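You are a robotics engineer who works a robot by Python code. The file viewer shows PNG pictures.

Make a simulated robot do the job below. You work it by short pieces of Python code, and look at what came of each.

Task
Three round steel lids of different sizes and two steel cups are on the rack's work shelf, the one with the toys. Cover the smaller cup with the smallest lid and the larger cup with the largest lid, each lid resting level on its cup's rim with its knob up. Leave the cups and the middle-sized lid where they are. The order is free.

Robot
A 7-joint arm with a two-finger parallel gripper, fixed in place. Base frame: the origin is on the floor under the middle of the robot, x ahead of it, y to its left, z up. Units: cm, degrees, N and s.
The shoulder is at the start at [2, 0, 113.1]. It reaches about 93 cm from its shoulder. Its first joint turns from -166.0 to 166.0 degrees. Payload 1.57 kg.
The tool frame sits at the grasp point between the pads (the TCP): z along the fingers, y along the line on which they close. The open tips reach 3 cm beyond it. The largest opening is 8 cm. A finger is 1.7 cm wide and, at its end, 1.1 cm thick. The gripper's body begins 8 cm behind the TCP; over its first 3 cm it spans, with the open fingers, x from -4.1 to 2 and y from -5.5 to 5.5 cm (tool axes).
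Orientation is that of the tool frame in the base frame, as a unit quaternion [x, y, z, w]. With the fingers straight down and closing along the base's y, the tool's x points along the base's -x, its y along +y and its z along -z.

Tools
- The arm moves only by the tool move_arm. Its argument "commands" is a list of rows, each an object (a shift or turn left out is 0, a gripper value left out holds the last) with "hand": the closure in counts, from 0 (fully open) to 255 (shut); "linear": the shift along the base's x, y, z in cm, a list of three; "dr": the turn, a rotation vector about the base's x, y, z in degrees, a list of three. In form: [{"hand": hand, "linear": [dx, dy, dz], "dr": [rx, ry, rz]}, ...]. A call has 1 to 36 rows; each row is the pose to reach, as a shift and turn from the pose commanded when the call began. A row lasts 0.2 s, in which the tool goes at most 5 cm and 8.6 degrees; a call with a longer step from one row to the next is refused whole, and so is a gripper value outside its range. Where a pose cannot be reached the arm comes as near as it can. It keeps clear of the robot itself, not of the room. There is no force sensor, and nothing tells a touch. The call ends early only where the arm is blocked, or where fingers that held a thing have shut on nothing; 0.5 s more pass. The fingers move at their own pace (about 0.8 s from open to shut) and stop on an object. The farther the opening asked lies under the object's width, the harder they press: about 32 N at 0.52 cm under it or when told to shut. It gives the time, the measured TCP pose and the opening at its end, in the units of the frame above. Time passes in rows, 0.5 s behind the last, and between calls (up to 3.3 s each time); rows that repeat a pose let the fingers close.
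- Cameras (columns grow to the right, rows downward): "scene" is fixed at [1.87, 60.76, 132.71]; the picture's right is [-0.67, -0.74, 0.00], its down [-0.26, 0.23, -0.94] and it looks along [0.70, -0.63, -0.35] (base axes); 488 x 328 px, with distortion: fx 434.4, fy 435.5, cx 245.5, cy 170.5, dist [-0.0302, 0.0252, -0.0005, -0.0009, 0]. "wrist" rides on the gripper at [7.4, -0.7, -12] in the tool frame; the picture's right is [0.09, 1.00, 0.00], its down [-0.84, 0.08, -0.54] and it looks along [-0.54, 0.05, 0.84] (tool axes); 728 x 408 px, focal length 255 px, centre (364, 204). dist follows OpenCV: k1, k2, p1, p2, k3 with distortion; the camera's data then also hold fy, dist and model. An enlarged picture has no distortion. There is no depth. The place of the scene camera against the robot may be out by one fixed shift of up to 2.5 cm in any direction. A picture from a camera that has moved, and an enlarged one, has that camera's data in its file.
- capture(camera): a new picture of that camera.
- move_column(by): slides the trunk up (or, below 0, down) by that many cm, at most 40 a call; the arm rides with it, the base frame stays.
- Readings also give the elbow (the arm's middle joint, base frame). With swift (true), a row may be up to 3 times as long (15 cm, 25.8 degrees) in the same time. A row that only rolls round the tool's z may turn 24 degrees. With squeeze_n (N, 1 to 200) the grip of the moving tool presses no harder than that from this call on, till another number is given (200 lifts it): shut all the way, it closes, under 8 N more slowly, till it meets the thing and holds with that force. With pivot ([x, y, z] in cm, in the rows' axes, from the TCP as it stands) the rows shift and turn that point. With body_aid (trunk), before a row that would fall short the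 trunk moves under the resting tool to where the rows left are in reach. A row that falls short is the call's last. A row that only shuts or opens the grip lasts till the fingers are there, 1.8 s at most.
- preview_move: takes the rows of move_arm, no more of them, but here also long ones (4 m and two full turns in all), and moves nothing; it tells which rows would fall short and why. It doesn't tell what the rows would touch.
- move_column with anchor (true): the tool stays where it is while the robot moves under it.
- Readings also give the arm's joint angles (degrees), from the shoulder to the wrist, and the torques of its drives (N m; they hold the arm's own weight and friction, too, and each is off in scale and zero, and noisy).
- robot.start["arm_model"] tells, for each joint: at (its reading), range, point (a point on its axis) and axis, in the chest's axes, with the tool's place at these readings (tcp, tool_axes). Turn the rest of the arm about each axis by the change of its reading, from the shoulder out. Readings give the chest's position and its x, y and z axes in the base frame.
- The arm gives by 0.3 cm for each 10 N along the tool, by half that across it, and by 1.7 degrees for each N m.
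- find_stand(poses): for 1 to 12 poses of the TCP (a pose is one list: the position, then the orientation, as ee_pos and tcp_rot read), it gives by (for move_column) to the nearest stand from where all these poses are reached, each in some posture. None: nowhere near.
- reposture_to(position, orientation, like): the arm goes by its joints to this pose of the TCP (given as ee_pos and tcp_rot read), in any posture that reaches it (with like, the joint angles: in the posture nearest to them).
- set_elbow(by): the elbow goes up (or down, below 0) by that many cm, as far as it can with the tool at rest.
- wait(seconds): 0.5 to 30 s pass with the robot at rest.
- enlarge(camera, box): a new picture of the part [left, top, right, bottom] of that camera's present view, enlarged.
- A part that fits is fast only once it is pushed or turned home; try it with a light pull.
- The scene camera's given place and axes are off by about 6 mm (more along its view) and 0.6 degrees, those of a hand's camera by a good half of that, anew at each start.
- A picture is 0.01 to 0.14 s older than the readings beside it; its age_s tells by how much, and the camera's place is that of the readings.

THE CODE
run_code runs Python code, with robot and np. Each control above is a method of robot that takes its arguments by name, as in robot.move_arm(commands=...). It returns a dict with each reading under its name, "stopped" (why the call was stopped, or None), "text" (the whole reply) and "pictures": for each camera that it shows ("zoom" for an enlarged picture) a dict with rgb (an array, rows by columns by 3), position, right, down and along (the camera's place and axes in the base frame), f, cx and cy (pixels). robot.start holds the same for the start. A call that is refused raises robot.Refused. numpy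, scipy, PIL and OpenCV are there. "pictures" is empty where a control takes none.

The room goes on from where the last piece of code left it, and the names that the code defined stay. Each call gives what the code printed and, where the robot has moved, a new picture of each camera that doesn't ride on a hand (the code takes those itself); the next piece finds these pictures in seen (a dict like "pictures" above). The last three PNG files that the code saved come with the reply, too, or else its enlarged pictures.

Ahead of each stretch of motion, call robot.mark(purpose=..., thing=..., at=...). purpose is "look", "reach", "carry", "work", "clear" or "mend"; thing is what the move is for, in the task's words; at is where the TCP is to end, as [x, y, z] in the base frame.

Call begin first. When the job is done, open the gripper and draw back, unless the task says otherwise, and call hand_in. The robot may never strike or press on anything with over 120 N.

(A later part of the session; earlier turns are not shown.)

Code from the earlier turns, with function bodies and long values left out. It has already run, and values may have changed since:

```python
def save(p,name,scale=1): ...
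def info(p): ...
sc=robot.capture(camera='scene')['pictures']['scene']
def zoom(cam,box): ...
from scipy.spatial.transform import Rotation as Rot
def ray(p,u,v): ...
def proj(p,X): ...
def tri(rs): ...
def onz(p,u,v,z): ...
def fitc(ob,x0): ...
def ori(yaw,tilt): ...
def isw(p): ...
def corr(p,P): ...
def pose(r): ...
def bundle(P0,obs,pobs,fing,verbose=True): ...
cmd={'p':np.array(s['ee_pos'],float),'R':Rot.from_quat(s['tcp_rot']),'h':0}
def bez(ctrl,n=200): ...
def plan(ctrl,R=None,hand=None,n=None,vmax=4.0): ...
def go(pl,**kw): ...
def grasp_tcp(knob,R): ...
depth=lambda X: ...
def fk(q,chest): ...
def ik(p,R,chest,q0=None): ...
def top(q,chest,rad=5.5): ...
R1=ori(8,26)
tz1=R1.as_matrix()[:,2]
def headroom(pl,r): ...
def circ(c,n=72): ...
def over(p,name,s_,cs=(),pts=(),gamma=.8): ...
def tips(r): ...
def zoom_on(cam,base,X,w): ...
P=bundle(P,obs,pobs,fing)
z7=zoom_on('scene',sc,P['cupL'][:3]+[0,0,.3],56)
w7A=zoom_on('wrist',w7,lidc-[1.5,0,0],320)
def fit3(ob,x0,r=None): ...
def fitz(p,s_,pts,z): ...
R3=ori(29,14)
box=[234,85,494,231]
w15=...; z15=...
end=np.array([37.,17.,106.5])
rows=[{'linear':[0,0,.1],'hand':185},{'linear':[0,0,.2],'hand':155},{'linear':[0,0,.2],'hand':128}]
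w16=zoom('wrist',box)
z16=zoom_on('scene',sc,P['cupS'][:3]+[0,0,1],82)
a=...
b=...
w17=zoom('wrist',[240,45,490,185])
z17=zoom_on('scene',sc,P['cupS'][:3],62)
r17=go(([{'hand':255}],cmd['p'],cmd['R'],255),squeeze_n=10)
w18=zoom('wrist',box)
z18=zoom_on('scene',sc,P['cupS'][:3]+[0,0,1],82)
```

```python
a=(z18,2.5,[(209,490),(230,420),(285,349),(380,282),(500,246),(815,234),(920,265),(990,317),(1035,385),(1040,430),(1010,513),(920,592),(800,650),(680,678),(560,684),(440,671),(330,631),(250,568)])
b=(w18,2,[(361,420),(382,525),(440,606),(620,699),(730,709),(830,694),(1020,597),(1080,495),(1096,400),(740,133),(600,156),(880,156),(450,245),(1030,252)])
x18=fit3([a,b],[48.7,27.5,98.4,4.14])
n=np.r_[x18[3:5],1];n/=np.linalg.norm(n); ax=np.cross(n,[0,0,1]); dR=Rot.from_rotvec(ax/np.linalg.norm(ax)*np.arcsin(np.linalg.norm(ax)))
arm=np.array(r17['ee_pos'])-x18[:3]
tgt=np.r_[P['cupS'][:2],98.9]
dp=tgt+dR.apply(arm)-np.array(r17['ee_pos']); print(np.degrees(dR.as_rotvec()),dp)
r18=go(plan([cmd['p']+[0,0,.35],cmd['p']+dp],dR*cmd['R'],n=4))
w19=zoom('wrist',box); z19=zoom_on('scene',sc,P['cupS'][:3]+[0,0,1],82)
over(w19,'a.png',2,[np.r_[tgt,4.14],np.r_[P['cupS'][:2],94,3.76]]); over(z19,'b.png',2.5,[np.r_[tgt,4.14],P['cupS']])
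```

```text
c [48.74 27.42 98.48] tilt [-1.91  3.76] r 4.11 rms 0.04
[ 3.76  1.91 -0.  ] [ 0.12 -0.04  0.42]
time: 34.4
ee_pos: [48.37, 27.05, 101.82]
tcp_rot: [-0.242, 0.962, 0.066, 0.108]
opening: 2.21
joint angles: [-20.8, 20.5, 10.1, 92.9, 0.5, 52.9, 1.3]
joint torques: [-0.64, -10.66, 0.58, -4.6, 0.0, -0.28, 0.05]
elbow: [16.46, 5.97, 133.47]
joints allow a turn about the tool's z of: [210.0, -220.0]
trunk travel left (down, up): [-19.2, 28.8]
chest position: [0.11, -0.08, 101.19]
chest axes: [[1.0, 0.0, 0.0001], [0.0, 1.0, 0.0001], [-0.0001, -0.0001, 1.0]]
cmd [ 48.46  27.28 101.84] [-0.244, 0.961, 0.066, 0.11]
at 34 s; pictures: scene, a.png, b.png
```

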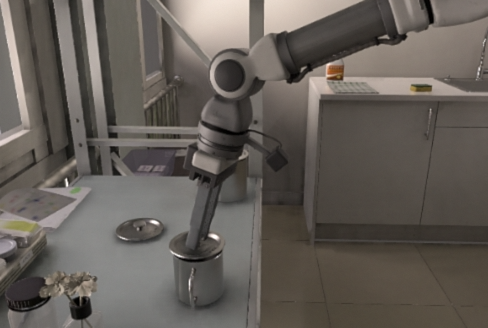

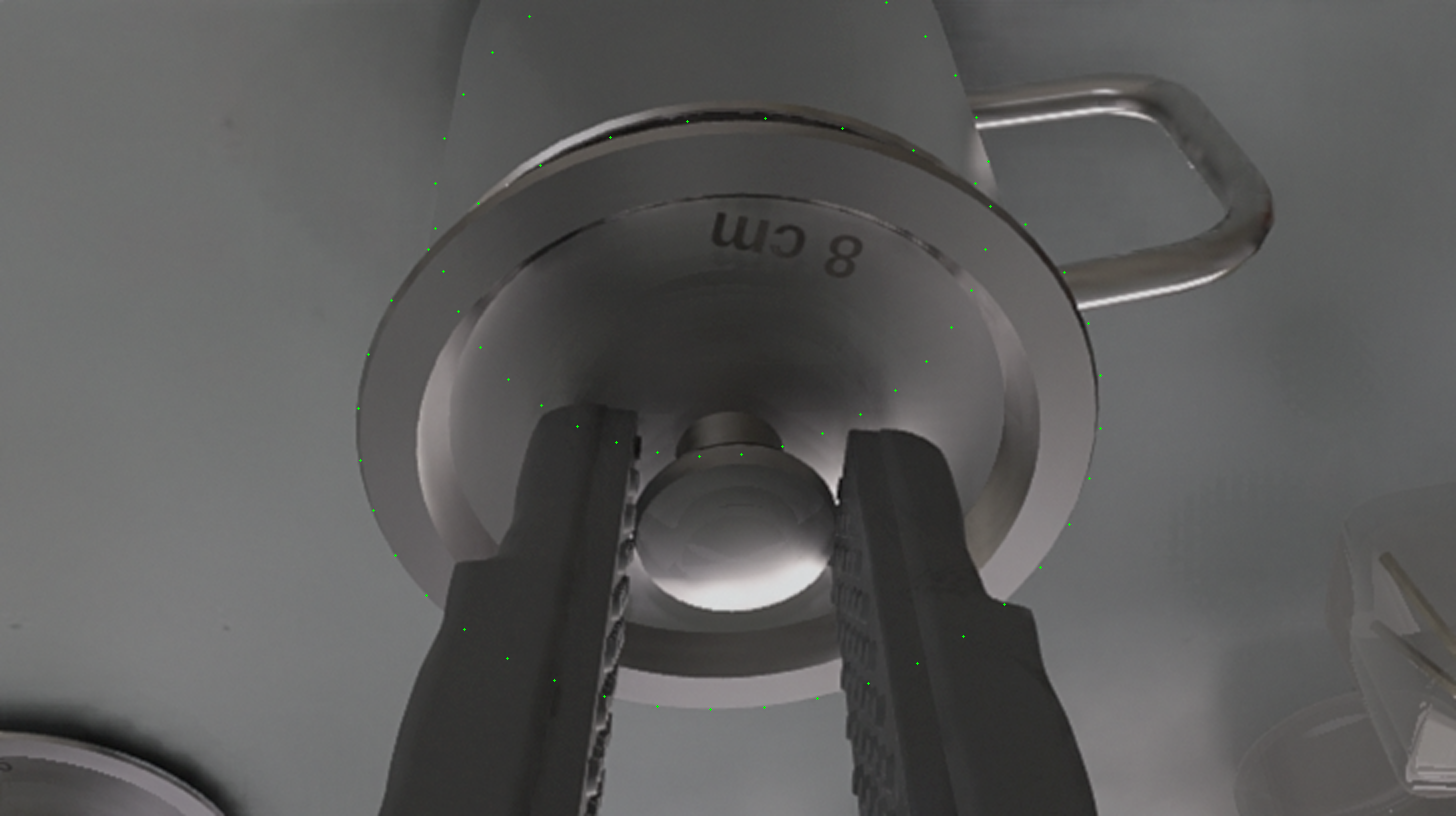

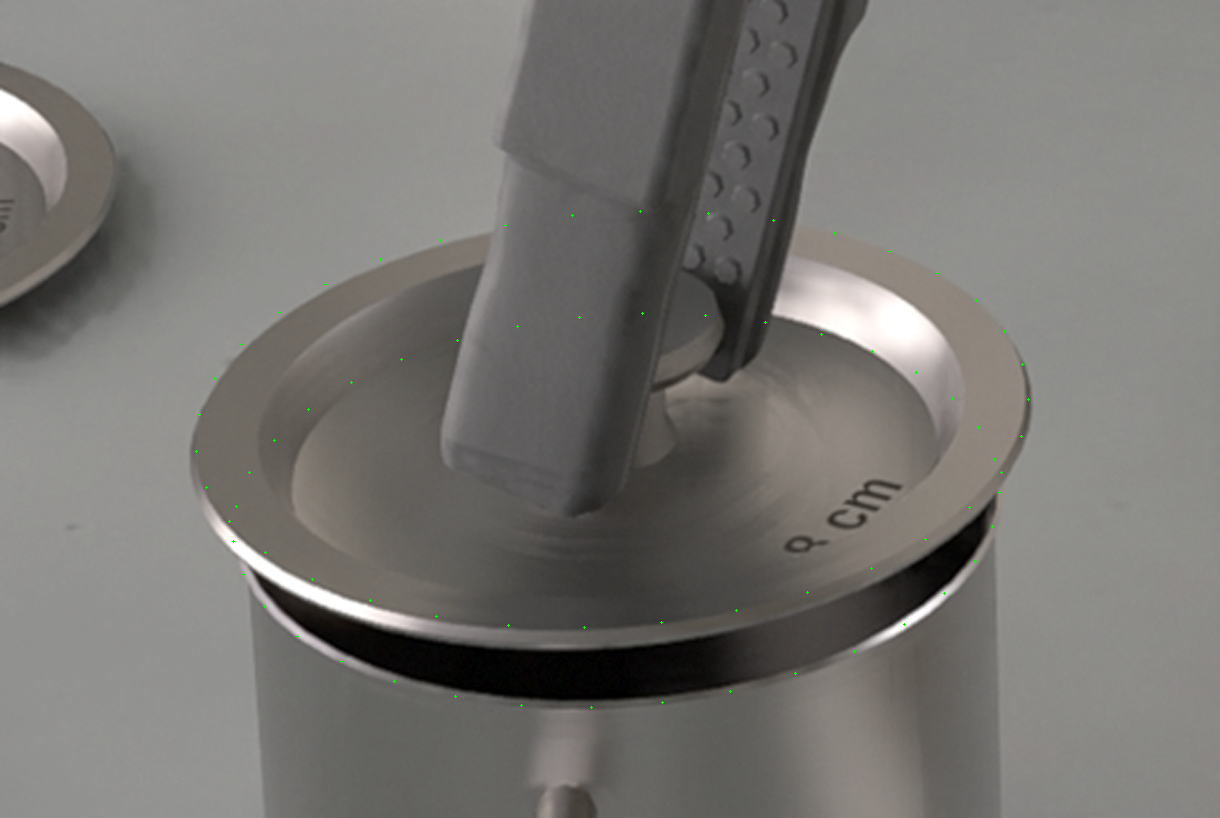

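```python
r19=go(plan([cmd['p']+[0,0.01,-.6]],n=3))
w20=zoom('wrist',box); z20=zoom_on('scene',sc,P['cupS'][:3]+[0,0,1],82)
zl=r19['ee_pos'][2]-2.93; print(zl)
over(w20,'a.png',2,[np.r_[tgt[:2],zl,4.14],np.r_[P['cupS'][:2],94,3.76]]); over(z20,'b.png',2.5,[np.r_[tgt[:2],zl,4.14],P['cupS']])
```

```text
time: 35.1
ee_pos: [48.31, 27.22, 101.36]
tcp_rot: [-0.242, 0.962, 0.067, 0.109]
opening: 2.21
joint angles: [-20.7, 20.7, 10.2, 93.3, 0.5, 52.1, 1.3]
joint torques: [-0.5, -9.68, 0.43, -3.53, 0.01, -0.22, 0.06]
elbow: [16.64, 6.43, 133.73]
joints allow a turn about the tool's z of: [210.0, -220.0]
trunk travel left (down, up): [-19.2, 28.8]
chest position: [0.09, -0.08, 101.19]
chest axes: [[1.0, 0.0, 0.0002], [0.0, 1.0, 0.0002], [-0.0002, -0.0002, 1.0]]
cmd [ 48.46  27.29 101.24] [-0.244, 0.961, 0.066, 0.11]
98.42999999999999
at 35 s; pictures: scene, a.png, b.png
```

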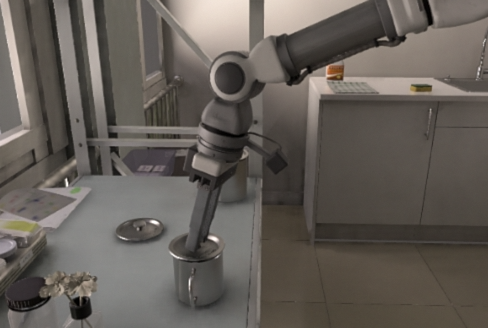

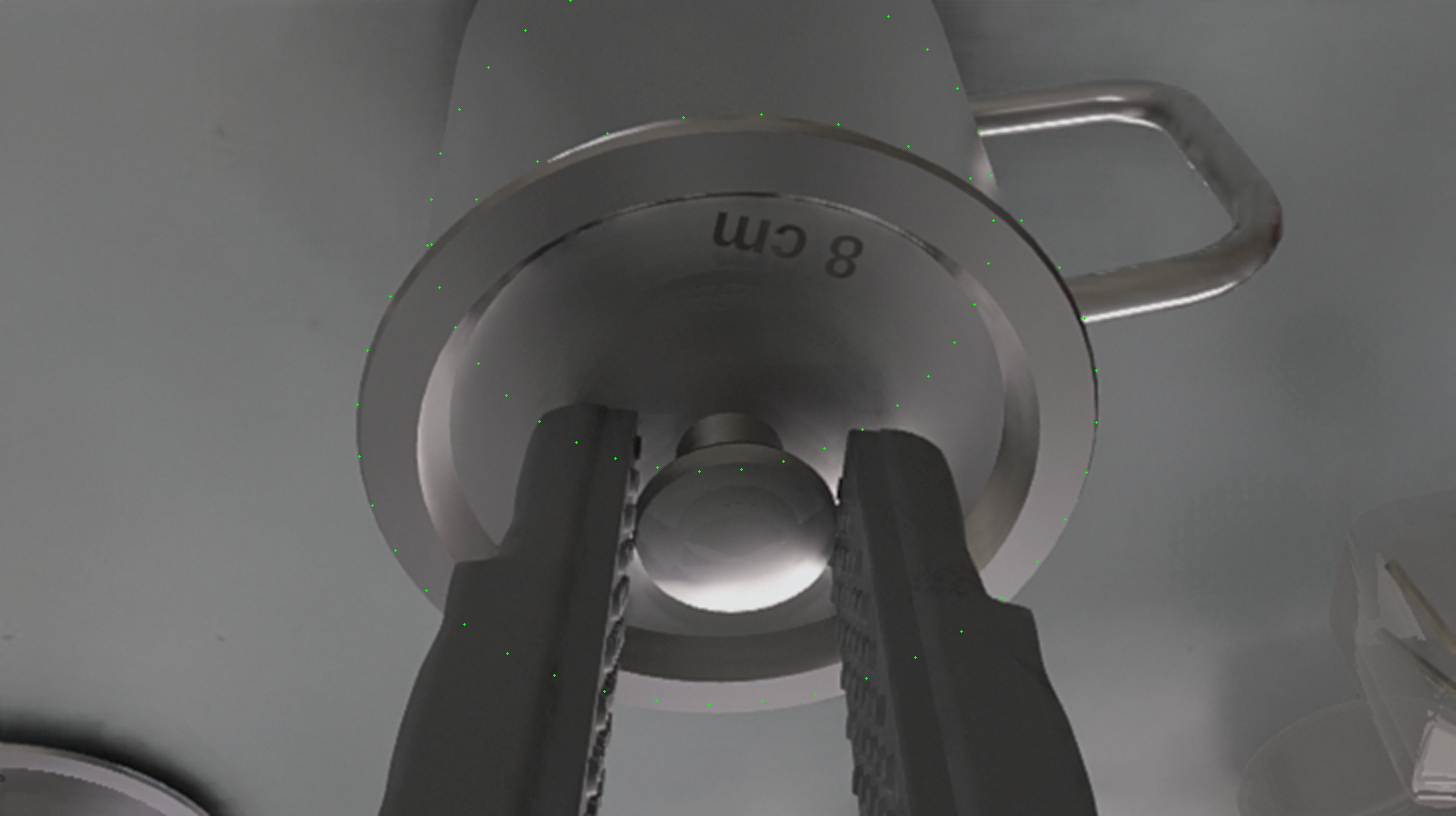

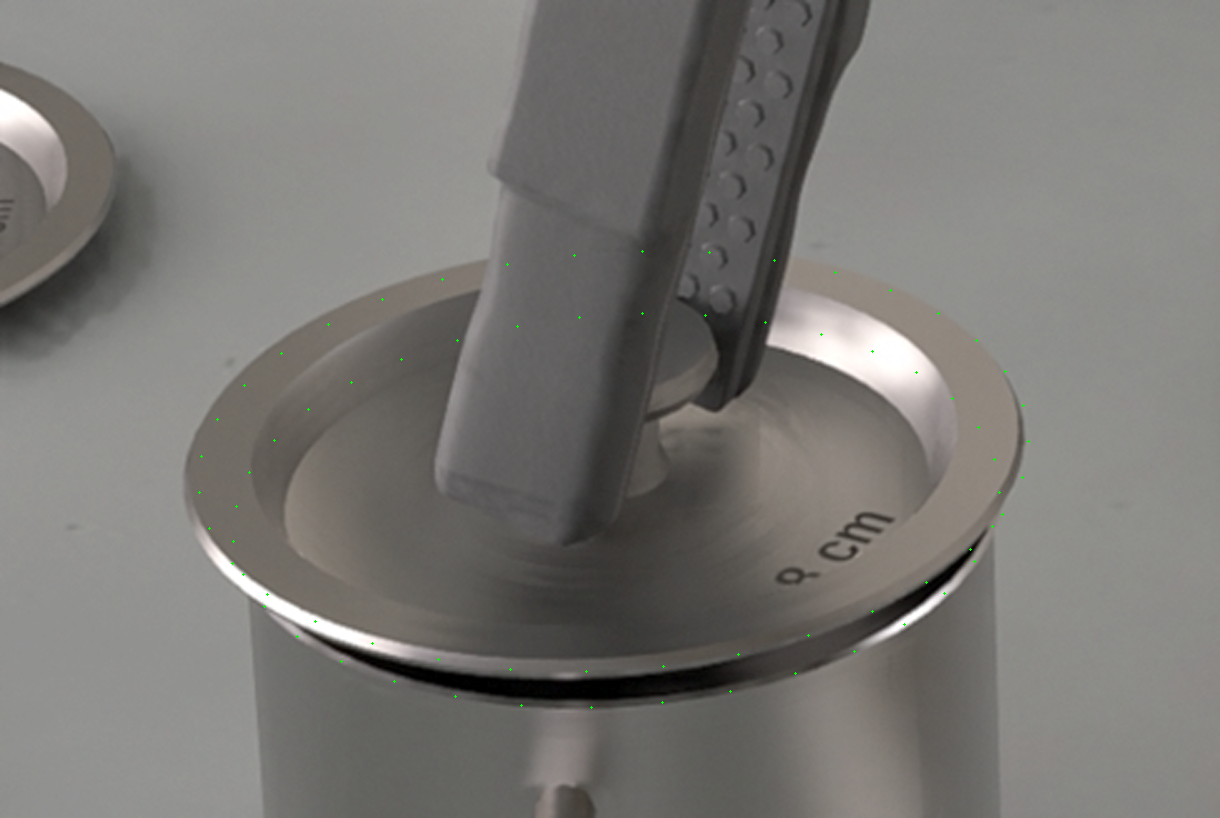

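```python
r20=go(plan([cmd['p']+[-.11,-.08,0]],n=2))
w21=zoom('wrist',box); z21=zoom_on('scene',sc,P['cupS'][:3]+[0,0,1],82)
zl=r20['ee_pos'][2]-2.87; print(zl)
over(w21,'a.png',2,[np.r_[tgt[:2],zl,4.14],np.r_[P['cupS'][:2],94,3.76]]); over(z21,'b.png',2.5,[np.r_[tgt[:2],zl,4.14],P['cupS']])
```

```text
time: 35.9
ee_pos: [48.22, 27.01, 101.35]
tcp_rot: [-0.242, 0.962, 0.066, 0.109]
opening: 2.21
joint angles: [-20.7, 20.4, 10.2, 93.8, 0.5, 51.8, 1.2]
joint torques: [-0.63, -10.14, 0.21, -3.32, -0.04, 0.07, 0.11]
elbow: [16.78, 6.15, 133.86]
joints allow a turn about the tool's z of: [210.0, -220.0]
trunk travel left (down, up): [-19.2, 28.8]
chest position: [0.1, -0.07, 101.19]
chest axes: [[1.0, 0.0, 0.0001], [0.0, 1.0, 0.0001], [-0.0001, -0.0001, 1.0]]
cmd [ 48.35  27.21 101.24] [-0.244, 0.961, 0.066, 0.11]
98.47999999999999
at 36 s; pictures: scene, a.png, b.png
```

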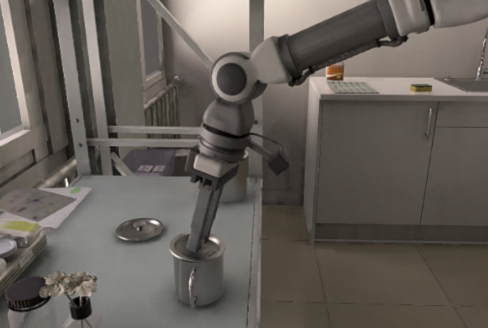

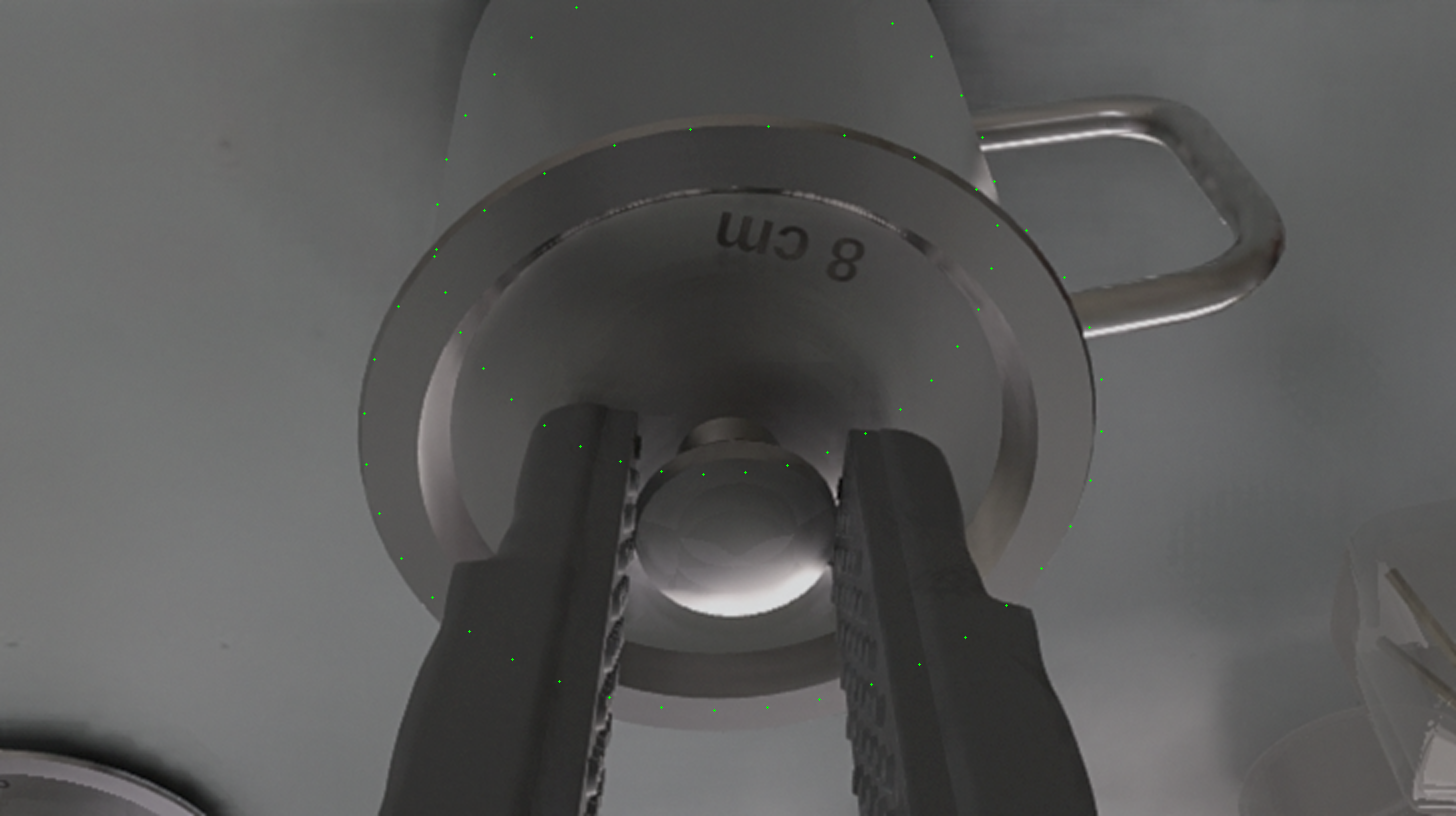

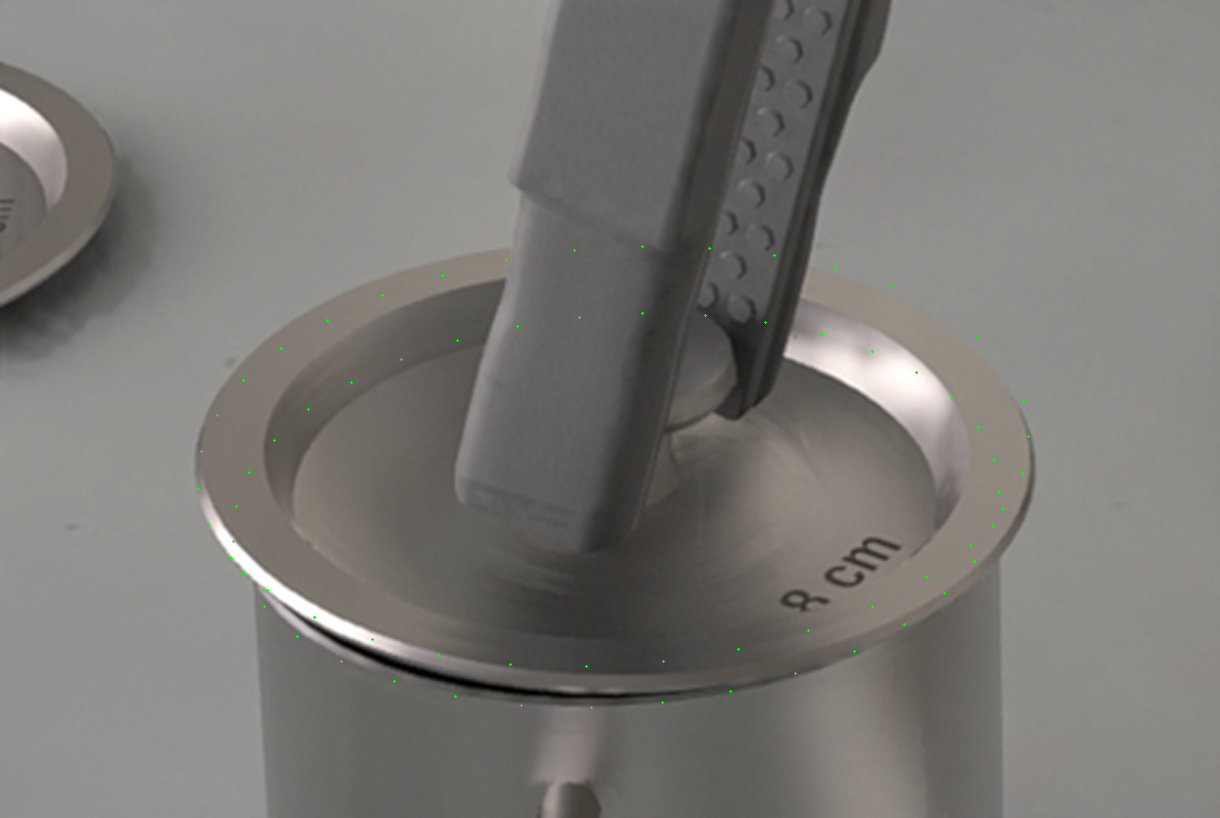

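```python
a=(z21,2.5,[(198,450),(215,392),(270,331),(360,282),(440,257),(510,246),(815,269),(900,297),(980,351),(1022,410),(1031,460),(1005,535),(920,608),(800,657),(680,675),(560,674),(440,652),(330,609),(250,555)])
b=(w21,2,[(362,430),(382,535),(440,622),(620,722),(720,731),(830,716),(1020,595),(1078,495),(1093,400),(740,126),(600,151),(880,149),(450,245),(1030,248)])
x21=fit3([a,b],[48.7,27.5,98.4,4.14])
n=np.r_[x21[3:5],1];n/=np.linalg.norm(n); ax=np.cross(n,[0,0,1]); dR=Rot.from_rotvec(ax/np.linalg.norm(ax)*np.arcsin(np.linalg.norm(ax)))
piv=x21[:3]+n*.85; arm=np.array([48.25,27.09,101.35])-piv
dp=dR.apply(arm)-arm+[0,.03,.17]; print(np.degrees(dR.as_rotvec()),dp)
if 2.5<np.degrees(dR.magnitude())<6:
    r21=go(plan([cmd['p']+[0,0,.2],cmd['p']+dp],dR*cmd['R'],n=5),squeeze_n=16)
    w22=zoom('wrist',box); z22=zoom_on('scene',sc,P['cupS'][:3]+[0,0,1],82)
    cS=P['cupS']+[-.045,-.04,0,0]; zl=r21['ee_pos'][2]-2.9; print(zl)
    over(w22,'a.png',2,[np.r_[cS[:2],zl,4.14],np.r_[cS[:2],94,3.76]]); over(z22,'b.png',2.5,[np.r_[cS[:2],zl,4.14],cS])
```

```text
c [48.82 27.56 98.47] tilt [-3.94 -2.11] r 4.12 rms 0.062
[-2.11  3.93  0.  ] [0.14 0.11 0.21]
time: 37.3
ee_pos: [48.27, 27.25, 101.36]
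tcp_rot: [-0.242, 0.966, 0.058, 0.072]
opening: 2.19
joint angles: [-21.1, 23.0, 10.0, 89.2, 0.2, 58.3, 1.9]
joint torques: [-1.03, -11.13, 0.48, -4.65, -0.01, -0.24, 0.13]
elbow: [17.77, 6.73, 133.16]
joints allow a turn about the tool's z of: [210.0, -220.0]
trunk travel left (down, up): [-19.2, 28.8]
chest position: [0.11, -0.07, 101.18]
chest axes: [[1.0, 0.0, 0.0001], [0.0, 1.0, 0.0], [-0.0001, 0.0, 1.0]]
cmd [ 48.49  27.32 101.46] [-0.244, 0.966, 0.057, 0.073]
98.46
at 37 s; pictures: scene, a.png, b.png
```

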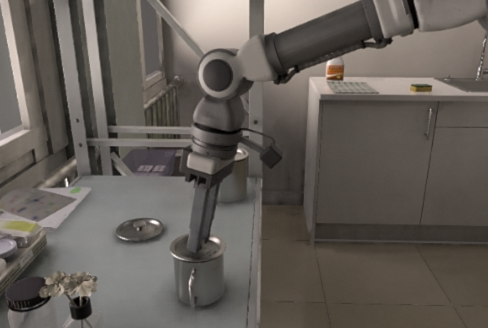

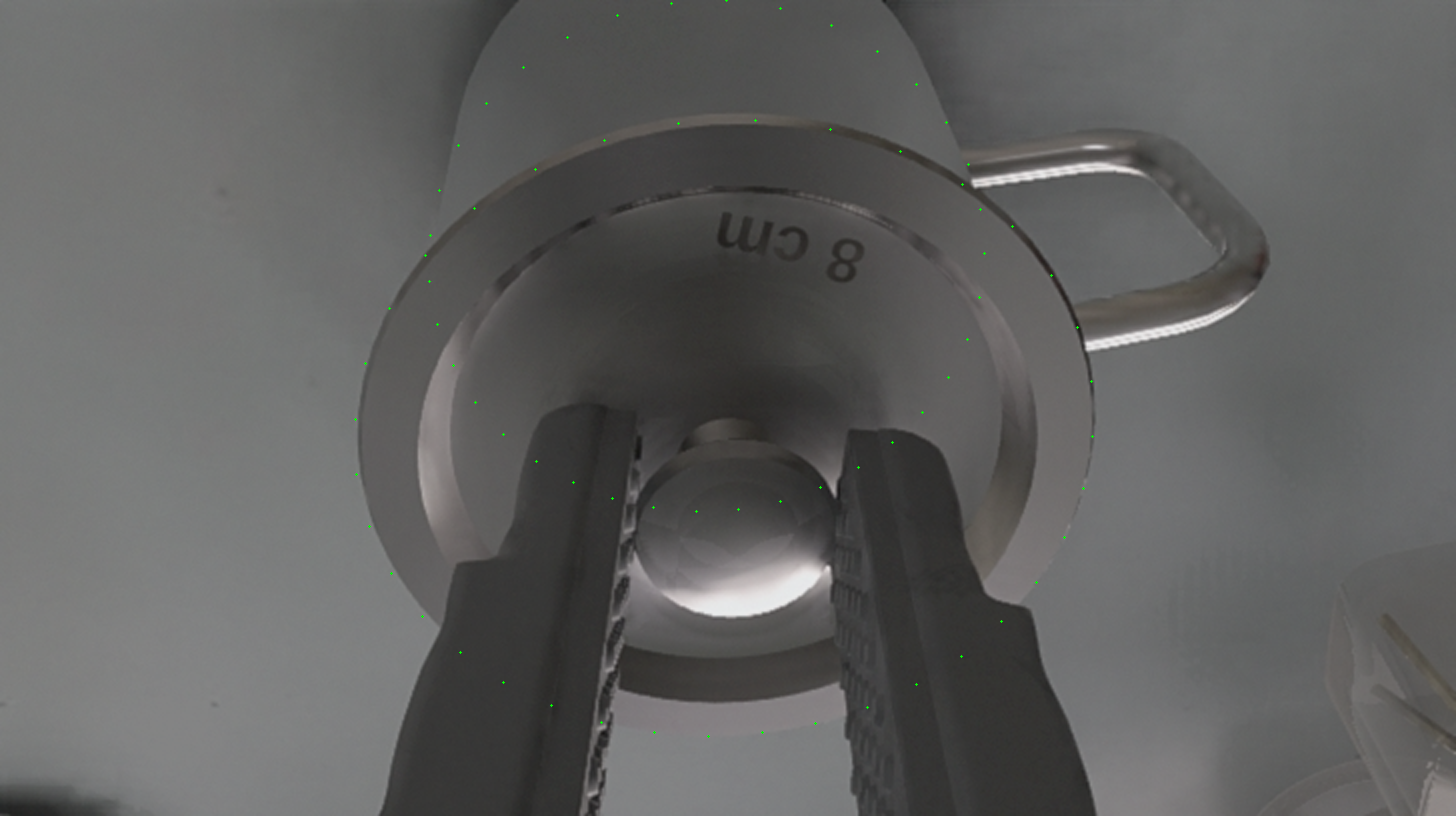

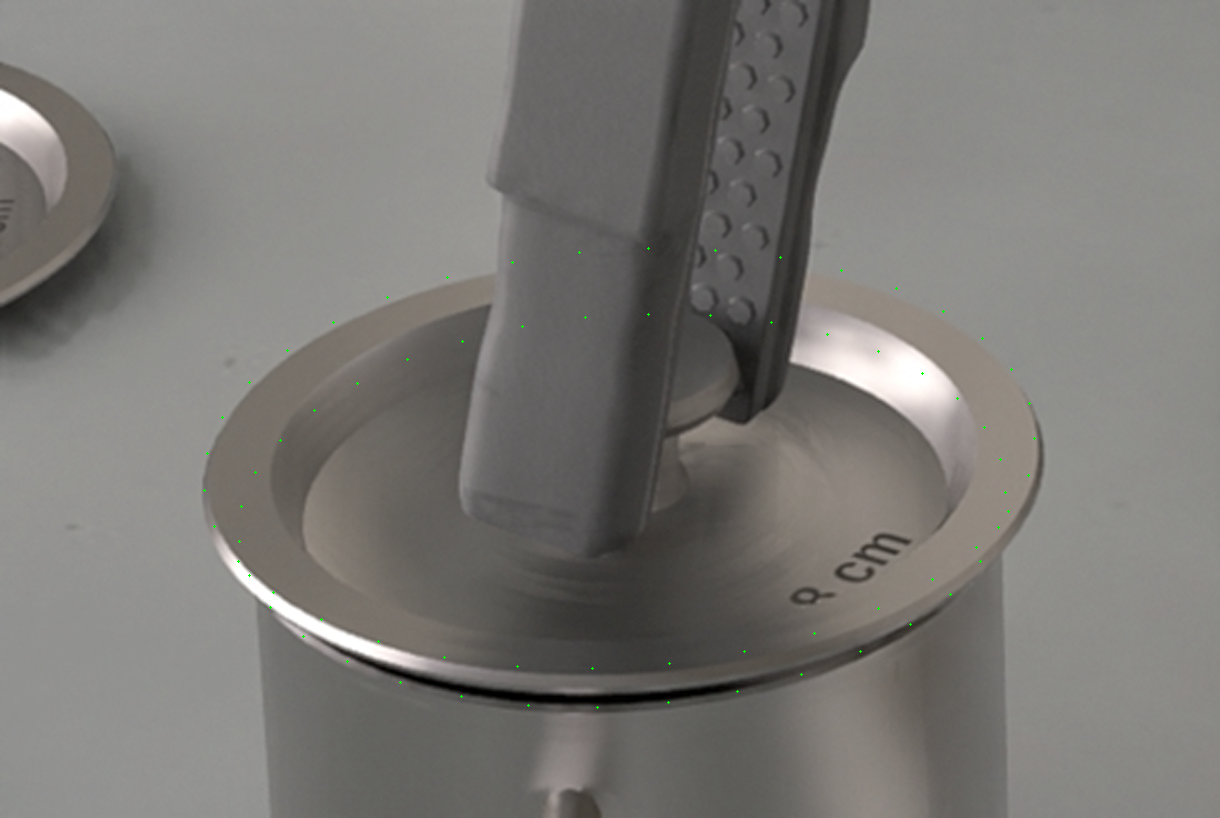

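```python
r22=go(plan([cmd['p']+[0,0,-.35]],n=2))
w23=zoom('wrist',box); z23=zoom_on('scene',sc,P['cupS'][:3]+[0,0,1],82)
cS=P['cupS']+[-.08,-.04,0,0]; zl=r22['ee_pos'][2]-3.0; print(zl)
over(w23,'a.png',2,[np.r_[cS[:2],zl,4.14],np.r_[cS[:2],94,3.76]]); over(z23,'b.png',2.5,[np.r_[cS[:2],zl,4.14],cS])
```

```text
time: 37.9
ee_pos: [48.24, 27.27, 101.29]
tcp_rot: [-0.242, 0.966, 0.058, 0.074]
opening: 2.19
joint angles: [-21.2, 23.1, 10.0, 89.4, 0.1, 57.9, 1.9]
joint torques: [-1.26, -10.39, 0.26, -3.82, -0.1, -0.17, 0.13]
elbow: [17.9, 6.6, 133.05]
joints allow a turn about the tool's z of: [210.0, -220.0]
trunk travel left (down, up): [-19.2, 28.8]
chest position: [0.1, -0.07, 101.19]
chest axes: [[1.0, 0.0, 0.0001], [0.0, 1.0, 0.0], [-0.0001, 0.0, 1.0]]
cmd [ 48.49  27.32 101.11] [-0.244, 0.966, 0.057, 0.073]
98.29
at 38 s; pictures: scene, a.png, b.png
```

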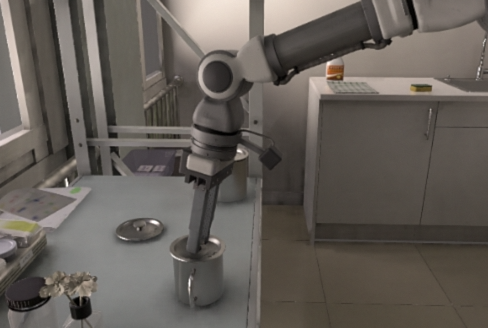

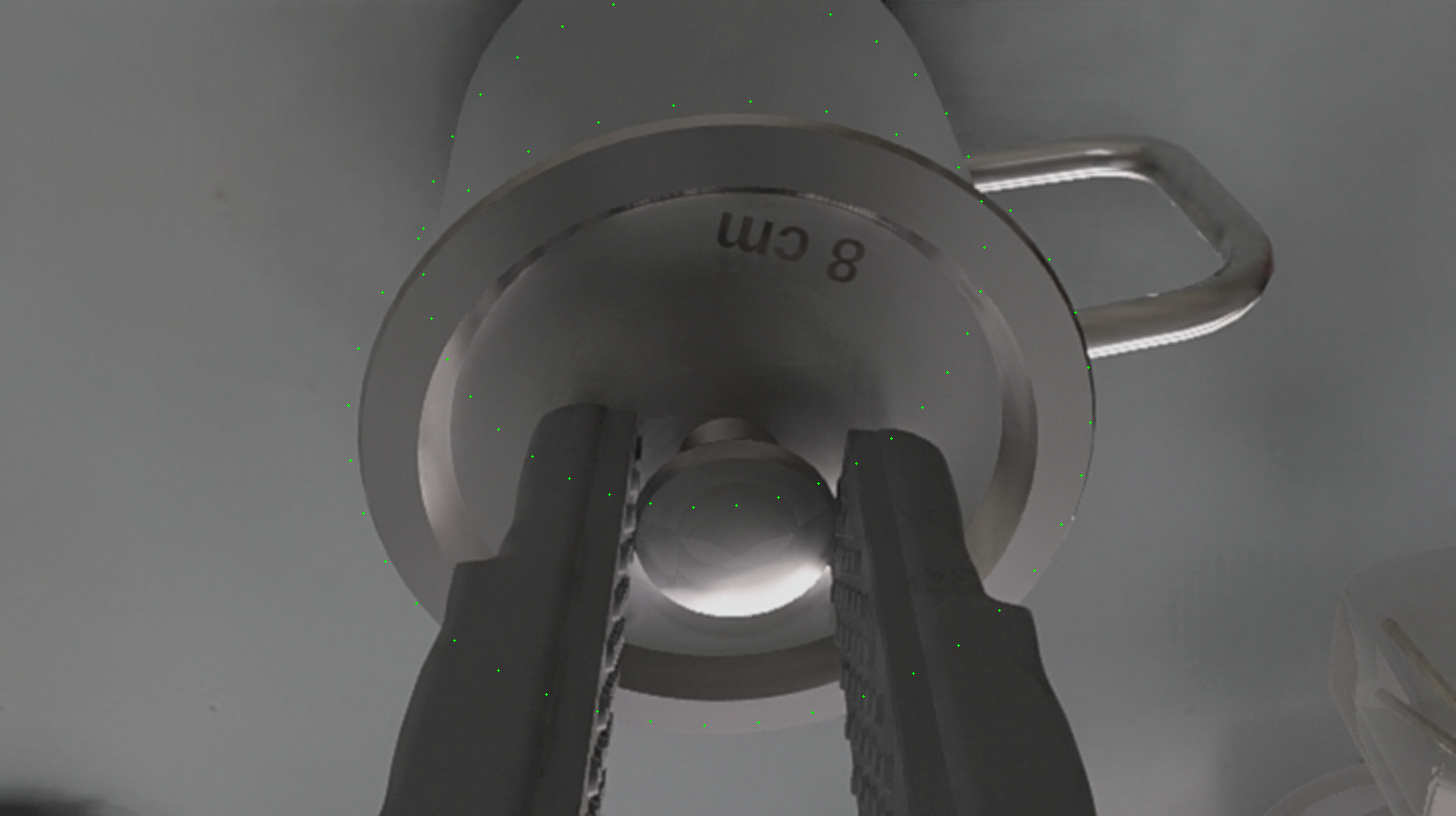

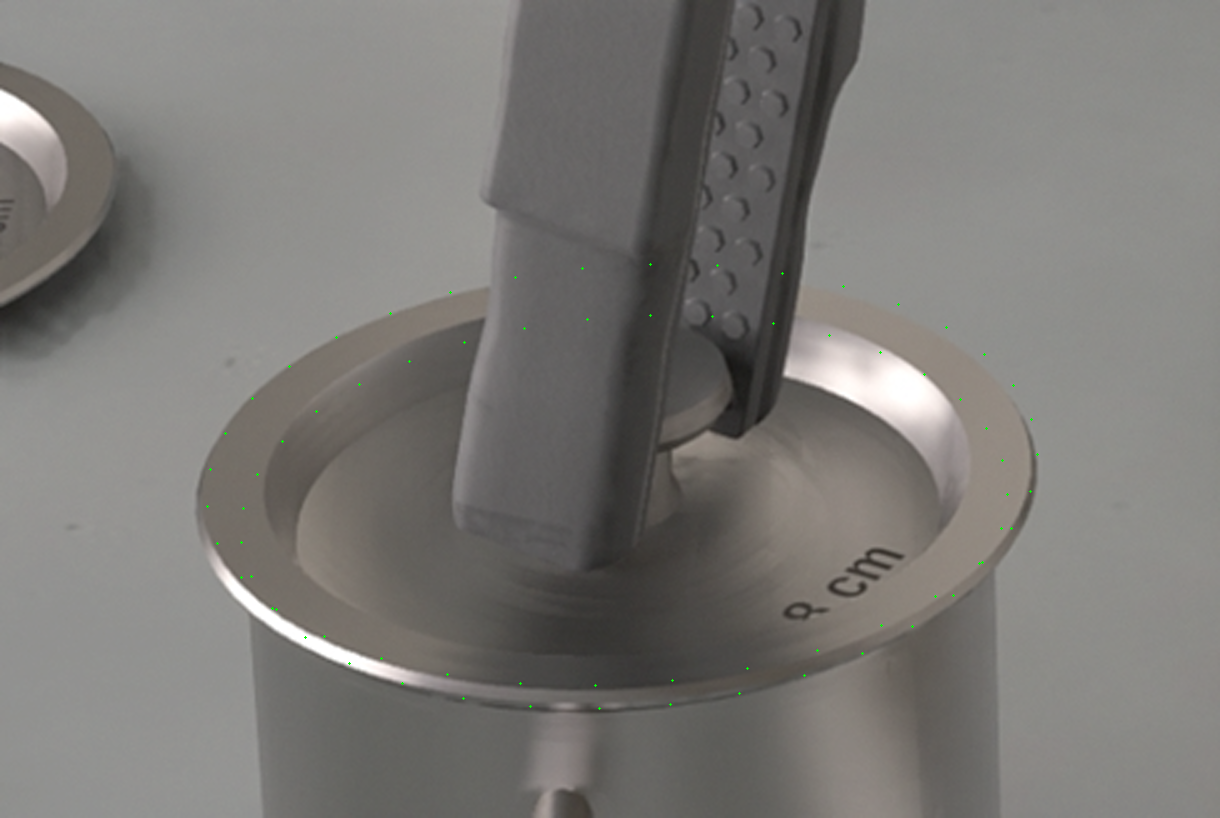

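```python
robot.mark(purpose='clear',thing='smallest lid',at=[float(a) for a in cmd['p']+[0,0,.25]])
rows=[{'linear':[0,0,.12],'hand':185},{'linear':[0,0,.25],'hand':150},{'linear':[0,0,.25],'hand':120}]
r23=go((rows,cmd['p']+[0,0,.25],cmd['R'],120))
z24=zoom_on('scene',sc,P['cupS'][:3]+[0,0,1],82); over(z24,'a.png',2.5,[np.r_[P['cupS'][:2],98.2,4.14]])
def lateral(p,s_,left,right):
    q=corr(p,P); az=lambda pts:np.mean([np.arctan2(*ray(q,(u+.5)/s_-.5,(v+.5)/s_-.5)[1][1::-1]) for u,v in pts])
    a=(az(left)+az(right))/2; return q['position'][:2],np.array([-np.sin(a),np.cos(a)])
o,nn=lateral(w7A,2,[(455,3),(424,130),(393,250)],[(981,3),(999,140),(1018,270)])
lw=fitz(w7A,2,[(372,425),(385,362),(425,303),(490,258),(580,229),(690,219),(800,232),(890,264),(970,320),(1020,390),(1033,450),(1020,510),(990,553),(820,648),(720,658),(620,651),(550,632),(410,535),(382,485)],100.45)
print('wrist lateral',nn,(lw[:2]-o)@nn)
o2,n2=lateral(z7,3,[(198,610),(204,800),(210,970)],[(1279,610),(1278,800),(1277,970)])
o3_,n3=lateral(z7,3,[(138,497)],[(1320,468)])
print('scene lateral',n2,(np.arctan2(n3[1],n3[0])-np.arctan2(n2[1],n2[0]))*94.7)
```

```text
time: 38.8
ee_pos: [48.46, 27.32, 101.29]
tcp_rot: [-0.241, 0.966, 0.056, 0.073]
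opening: 4.19
joint angles: [-21.2, 23.3, 10.0, 88.9, 0.0, 58.3, 2.0]
joint torques: [-0.78, -11.78, 0.5, -4.14, 0.0, -0.17, 0.09]
elbow: [18.12, 6.59, 132.92]
joints allow a turn about the tool's z of: [210.0, -210.0]
trunk travel left (down, up): [-19.2, 28.8]
chest position: [0.11, -0.07, 101.18]
chest axes: [[1.0, 0.0, 0.0], [0.0, 1.0, 0.0], [0.0, 0.0, 1.0]]
cmd [ 48.49  27.32 101.36] [-0.244, 0.966, 0.057, 0.073]
wrist lateral [-0.18  0.98] 0.057079143705920266
scene lateral [0.64 0.77] 0.06240318238611392
at 39 s; pictures: scene, a.png
```

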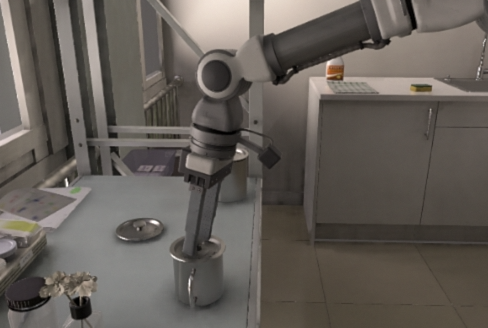

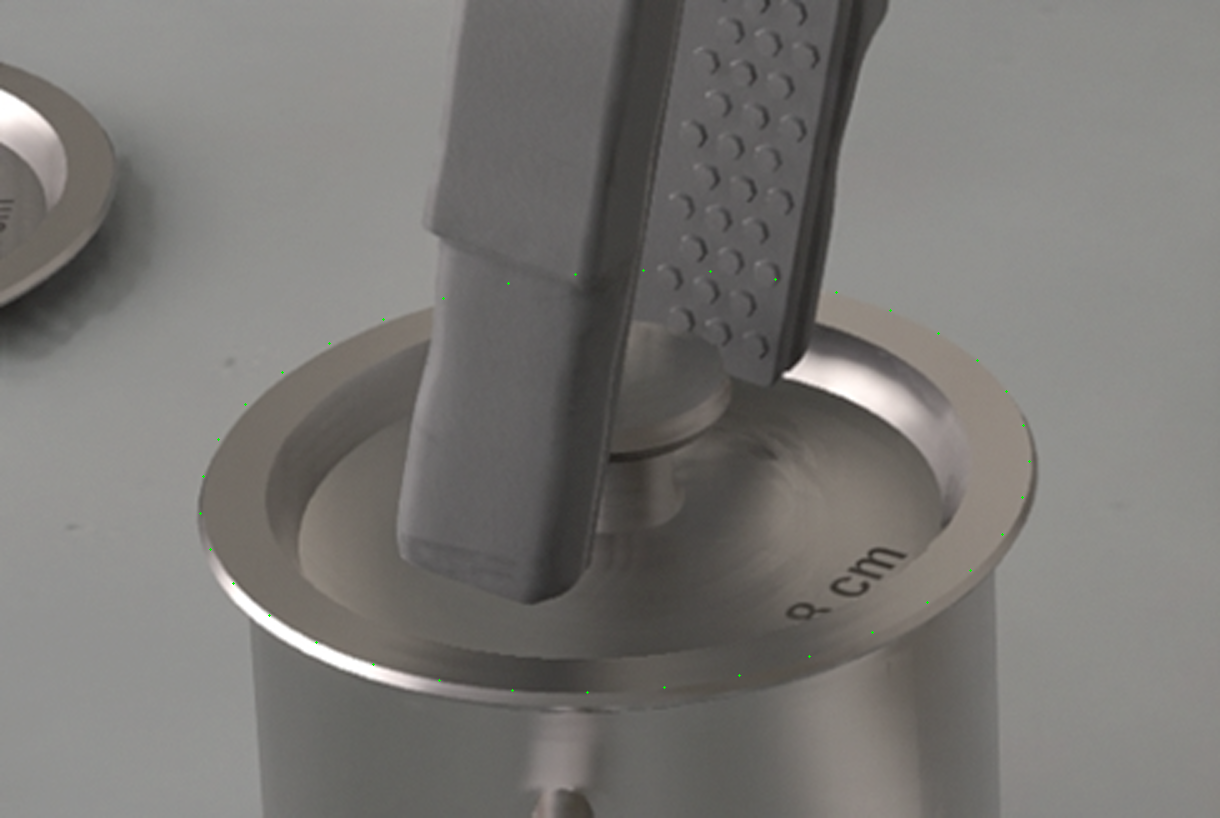

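```python
g4=np.array([73.93,-.05,103.45])
c0=cmd['p'].copy(); tzc=cmd['R'].as_matrix()[:,2]
ctrl=[c0-tzc*4.5,c0-tzc*4.5+[0,-1,0],np.array([59,12,104.]),g4-tz1*5.2+[0,1,0],g4-tz1*5.2,g4]
pl=plan(ctrl,R1,hand=120,n=20)
hr=headroom(pl,r23); pv=robot.preview_move(commands=pl[0])['text']
print(np.array([c0+r['linear'] for r in pl[0]]),hr,pv)
```

```text
[[ 48.46  27.27 101.65]
 [ 48.38  27.09 102.49]
 [ 48.53  26.46 103.66]
 [ 49.32  25.09 104.46]
 [ 50.57  23.37 104.88]
 [ 52.09  21.44 105.14]
 [ 53.83  19.35 105.34]
 [ 55.72  17.15 105.52]
 [ 57.73  14.88 105.71]
 [ 59.81  12.59 105.91]
 [ 61.91  10.32 106.12]
 [ 63.99   8.13 106.32]
 [ 66.02   6.04 106.51]
 [ 67.94   4.11 106.64]
 [ 69.73   2.4  106.65]
 [ 71.34   0.99 106.39]
 [ 72.65   0.12 105.58]
 [ 73.41  -0.08 104.49]
 [ 73.8   -0.07 103.72]
 [ 73.93  -0.05 103.45]] [130.18 130.77 131.56 132.02 132.14 132.13 132.05 131.94 131.83 131.75
 131.67 131.62 131.59 131.51 131.33 130.93 130.06 128.93 128.14 127.86] every row is in reach
at 39 s; pictures: scene
```

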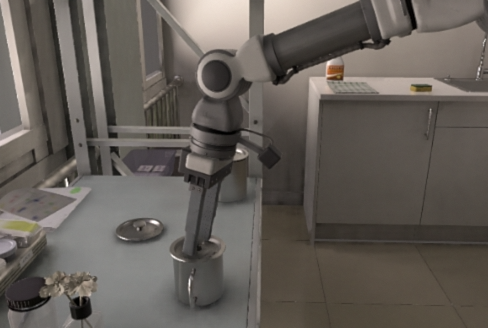

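```python
robot.mark(purpose='mend',thing='largest lid',at=[float(a) for a in g4])
r24=go(pl)
boxL=[204,50,524,230]
if r24['stopped'] is None and np.linalg.norm(np.array(r24['ee_pos'])-g4)<.35:
    r25=go(([{'hand':255}],cmd['p'],cmd['R'],255),squeeze_n=18)
def lookL(zl):
    w=zoom('wrist',boxL); z=zoom_on('scene',sc,P['cupL'][:3]+[0,0,.3],56)
    over(w,'a.png',2,[np.r_[P['cupL'][:2],zl,5.13],np.r_[P['cupL'][:2],96,4.73]],gamma=.7); over(z,'b.png',3,[np.r_[P['cupL'][:2],zl,5.13],P['cupL']],gamma=.7)
    return w,z
w25,z25=lookL(100.4)
```

```text
time: 43.3
ee_pos: [73.72, -0.05, 103.44]
tcp_rot: [-0.066, 0.972, 0.014, 0.224]
opening: 4.19
joint angles: [1.7, 45.0, 0.9, 51.7, 3.9, 57.6, -10.4]
joint torques: [-1.11, -16.57, 0.04, -4.5, -0.06, -0.42, 0.13]
elbow: [29.98, -0.95, 124.26]
joints allow a turn about the tool's z of: [200.0, -180.0]
trunk travel left (down, up): [-19.2, 28.8]
chest position: [0.11, -0.07, 101.19]
chest axes: [[1.0, 0.0, 0.0], [0.0, 1.0, 0.0], [0.0, 0.0, 1.0]]
cmd [ 73.93  -0.05 103.45] [-0.068, 0.972, 0.016, 0.224]
time: 44.6
ee_pos: [73.7, -0.03, 103.45]
tcp_rot: [-0.066, 0.972, 0.014, 0.224]
opening: 2.58
joint angles: [1.7, 45.0, 0.9, 51.8, 3.8, 57.6, -10.4]
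joint torques: [-0.86, -15.78, 0.19, -4.76, -0.01, -0.29, 0.08]
elbow: [29.76, -0.8, 124.2]
joints allow a turn about the tool's z of: [200.0, -180.0]
trunk travel left (down, up): [-19.2, 28.8]
chest position: [0.11, -0.07, 101.19]
chest axes: [[1.0, 0.0, 0.0], [0.0, 1.0, 0.0], [0.0, 0.0, 1.0]]
cmd [ 73.93  -0.05 103.45] [-0.068, 0.972, 0.016, 0.224]
at 45 s; pictures: scene, a.png, b.png
```

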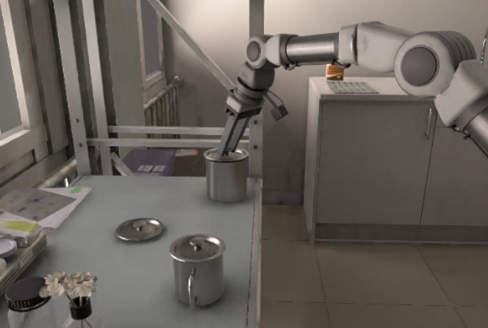

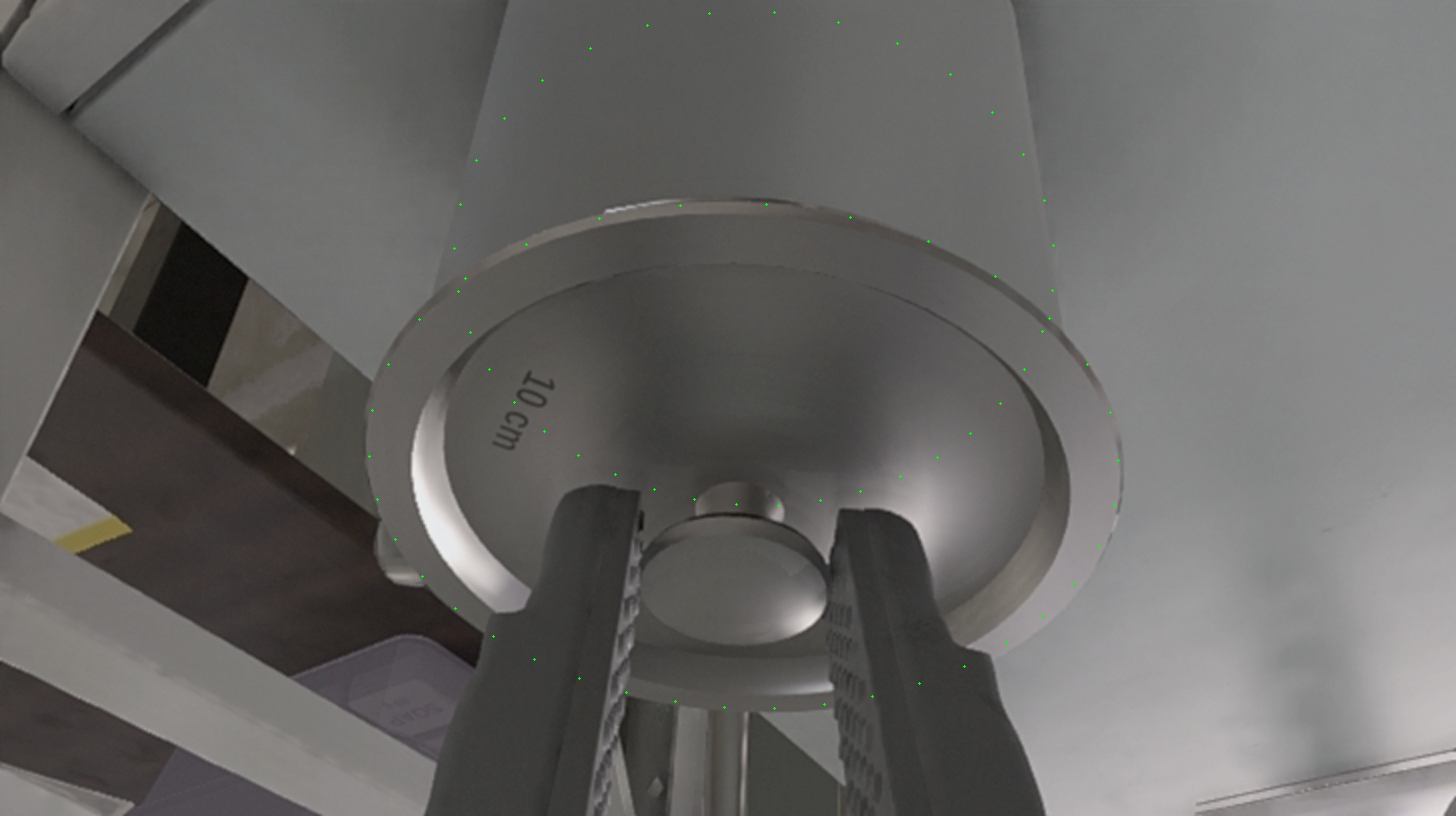

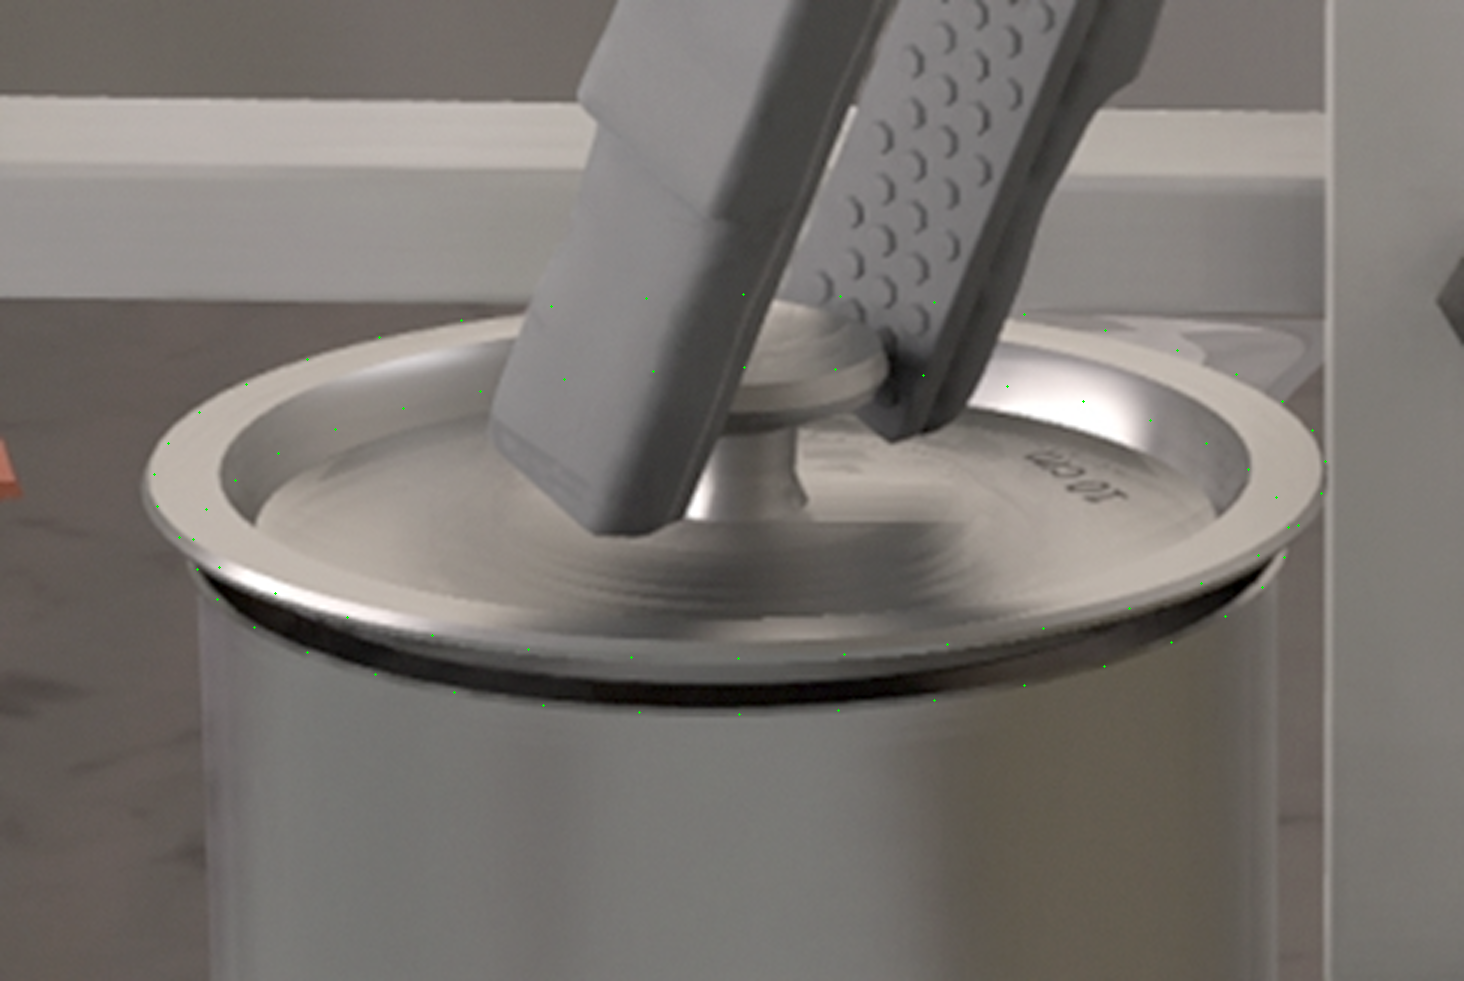

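```python
a=(z25,3,[(220,476),(240,436),(300,399),(400,364),(500,343),(1010,342),(1100,361),(1190,397),(1240,435),(1252,466),(1220,514),(1100,572),(950,606),(800,618),(650,618),(500,603),(350,569),(257,524)])
bp=[(411,462),(425,400),(470,338),(540,294),(620,272),(730,263),(840,274),(930,305),(1010,360),(1058,430),(1070,490),(1058,548),(1020,605),(830,691),(750,696),(660,689),(515,620),(450,573),(420,520)]
x25=fit3([a,(w25,2,bp)],[75,0.1,100.4,4.5])
o,nn=lateral(w25,2,[(507,3),(472,150),(438,286)],[(1014,8),(1036,150),(1062,325)])
lw=fitz(w25,2,bp,100.45); print('wrist lateral',nn,(lw[:2]-o)@nn)
o2,n2=lateral(z25,3,[(198,610),(204,800),(210,970)],[(1279,610),(1278,800),(1277,970)])
o3_,n3=lateral(z25,3,[(142,492)],[(1324,472)])
print('scene lateral',n2,(np.arctan2(n3[1],n3[0])-np.arctan2(n2[1],n2[0]))*94.7)
```

```text
c [ 75.05   0.1  100.41] tilt [ 0.88 -1.26] r 4.56 rms 0.076
wrist lateral [-0.19  0.98] 0.03732783037821423
scene lateral [0.64 0.77] 0.026685052685190946
at 45 s; pictures: none, as the robot has not moved
```

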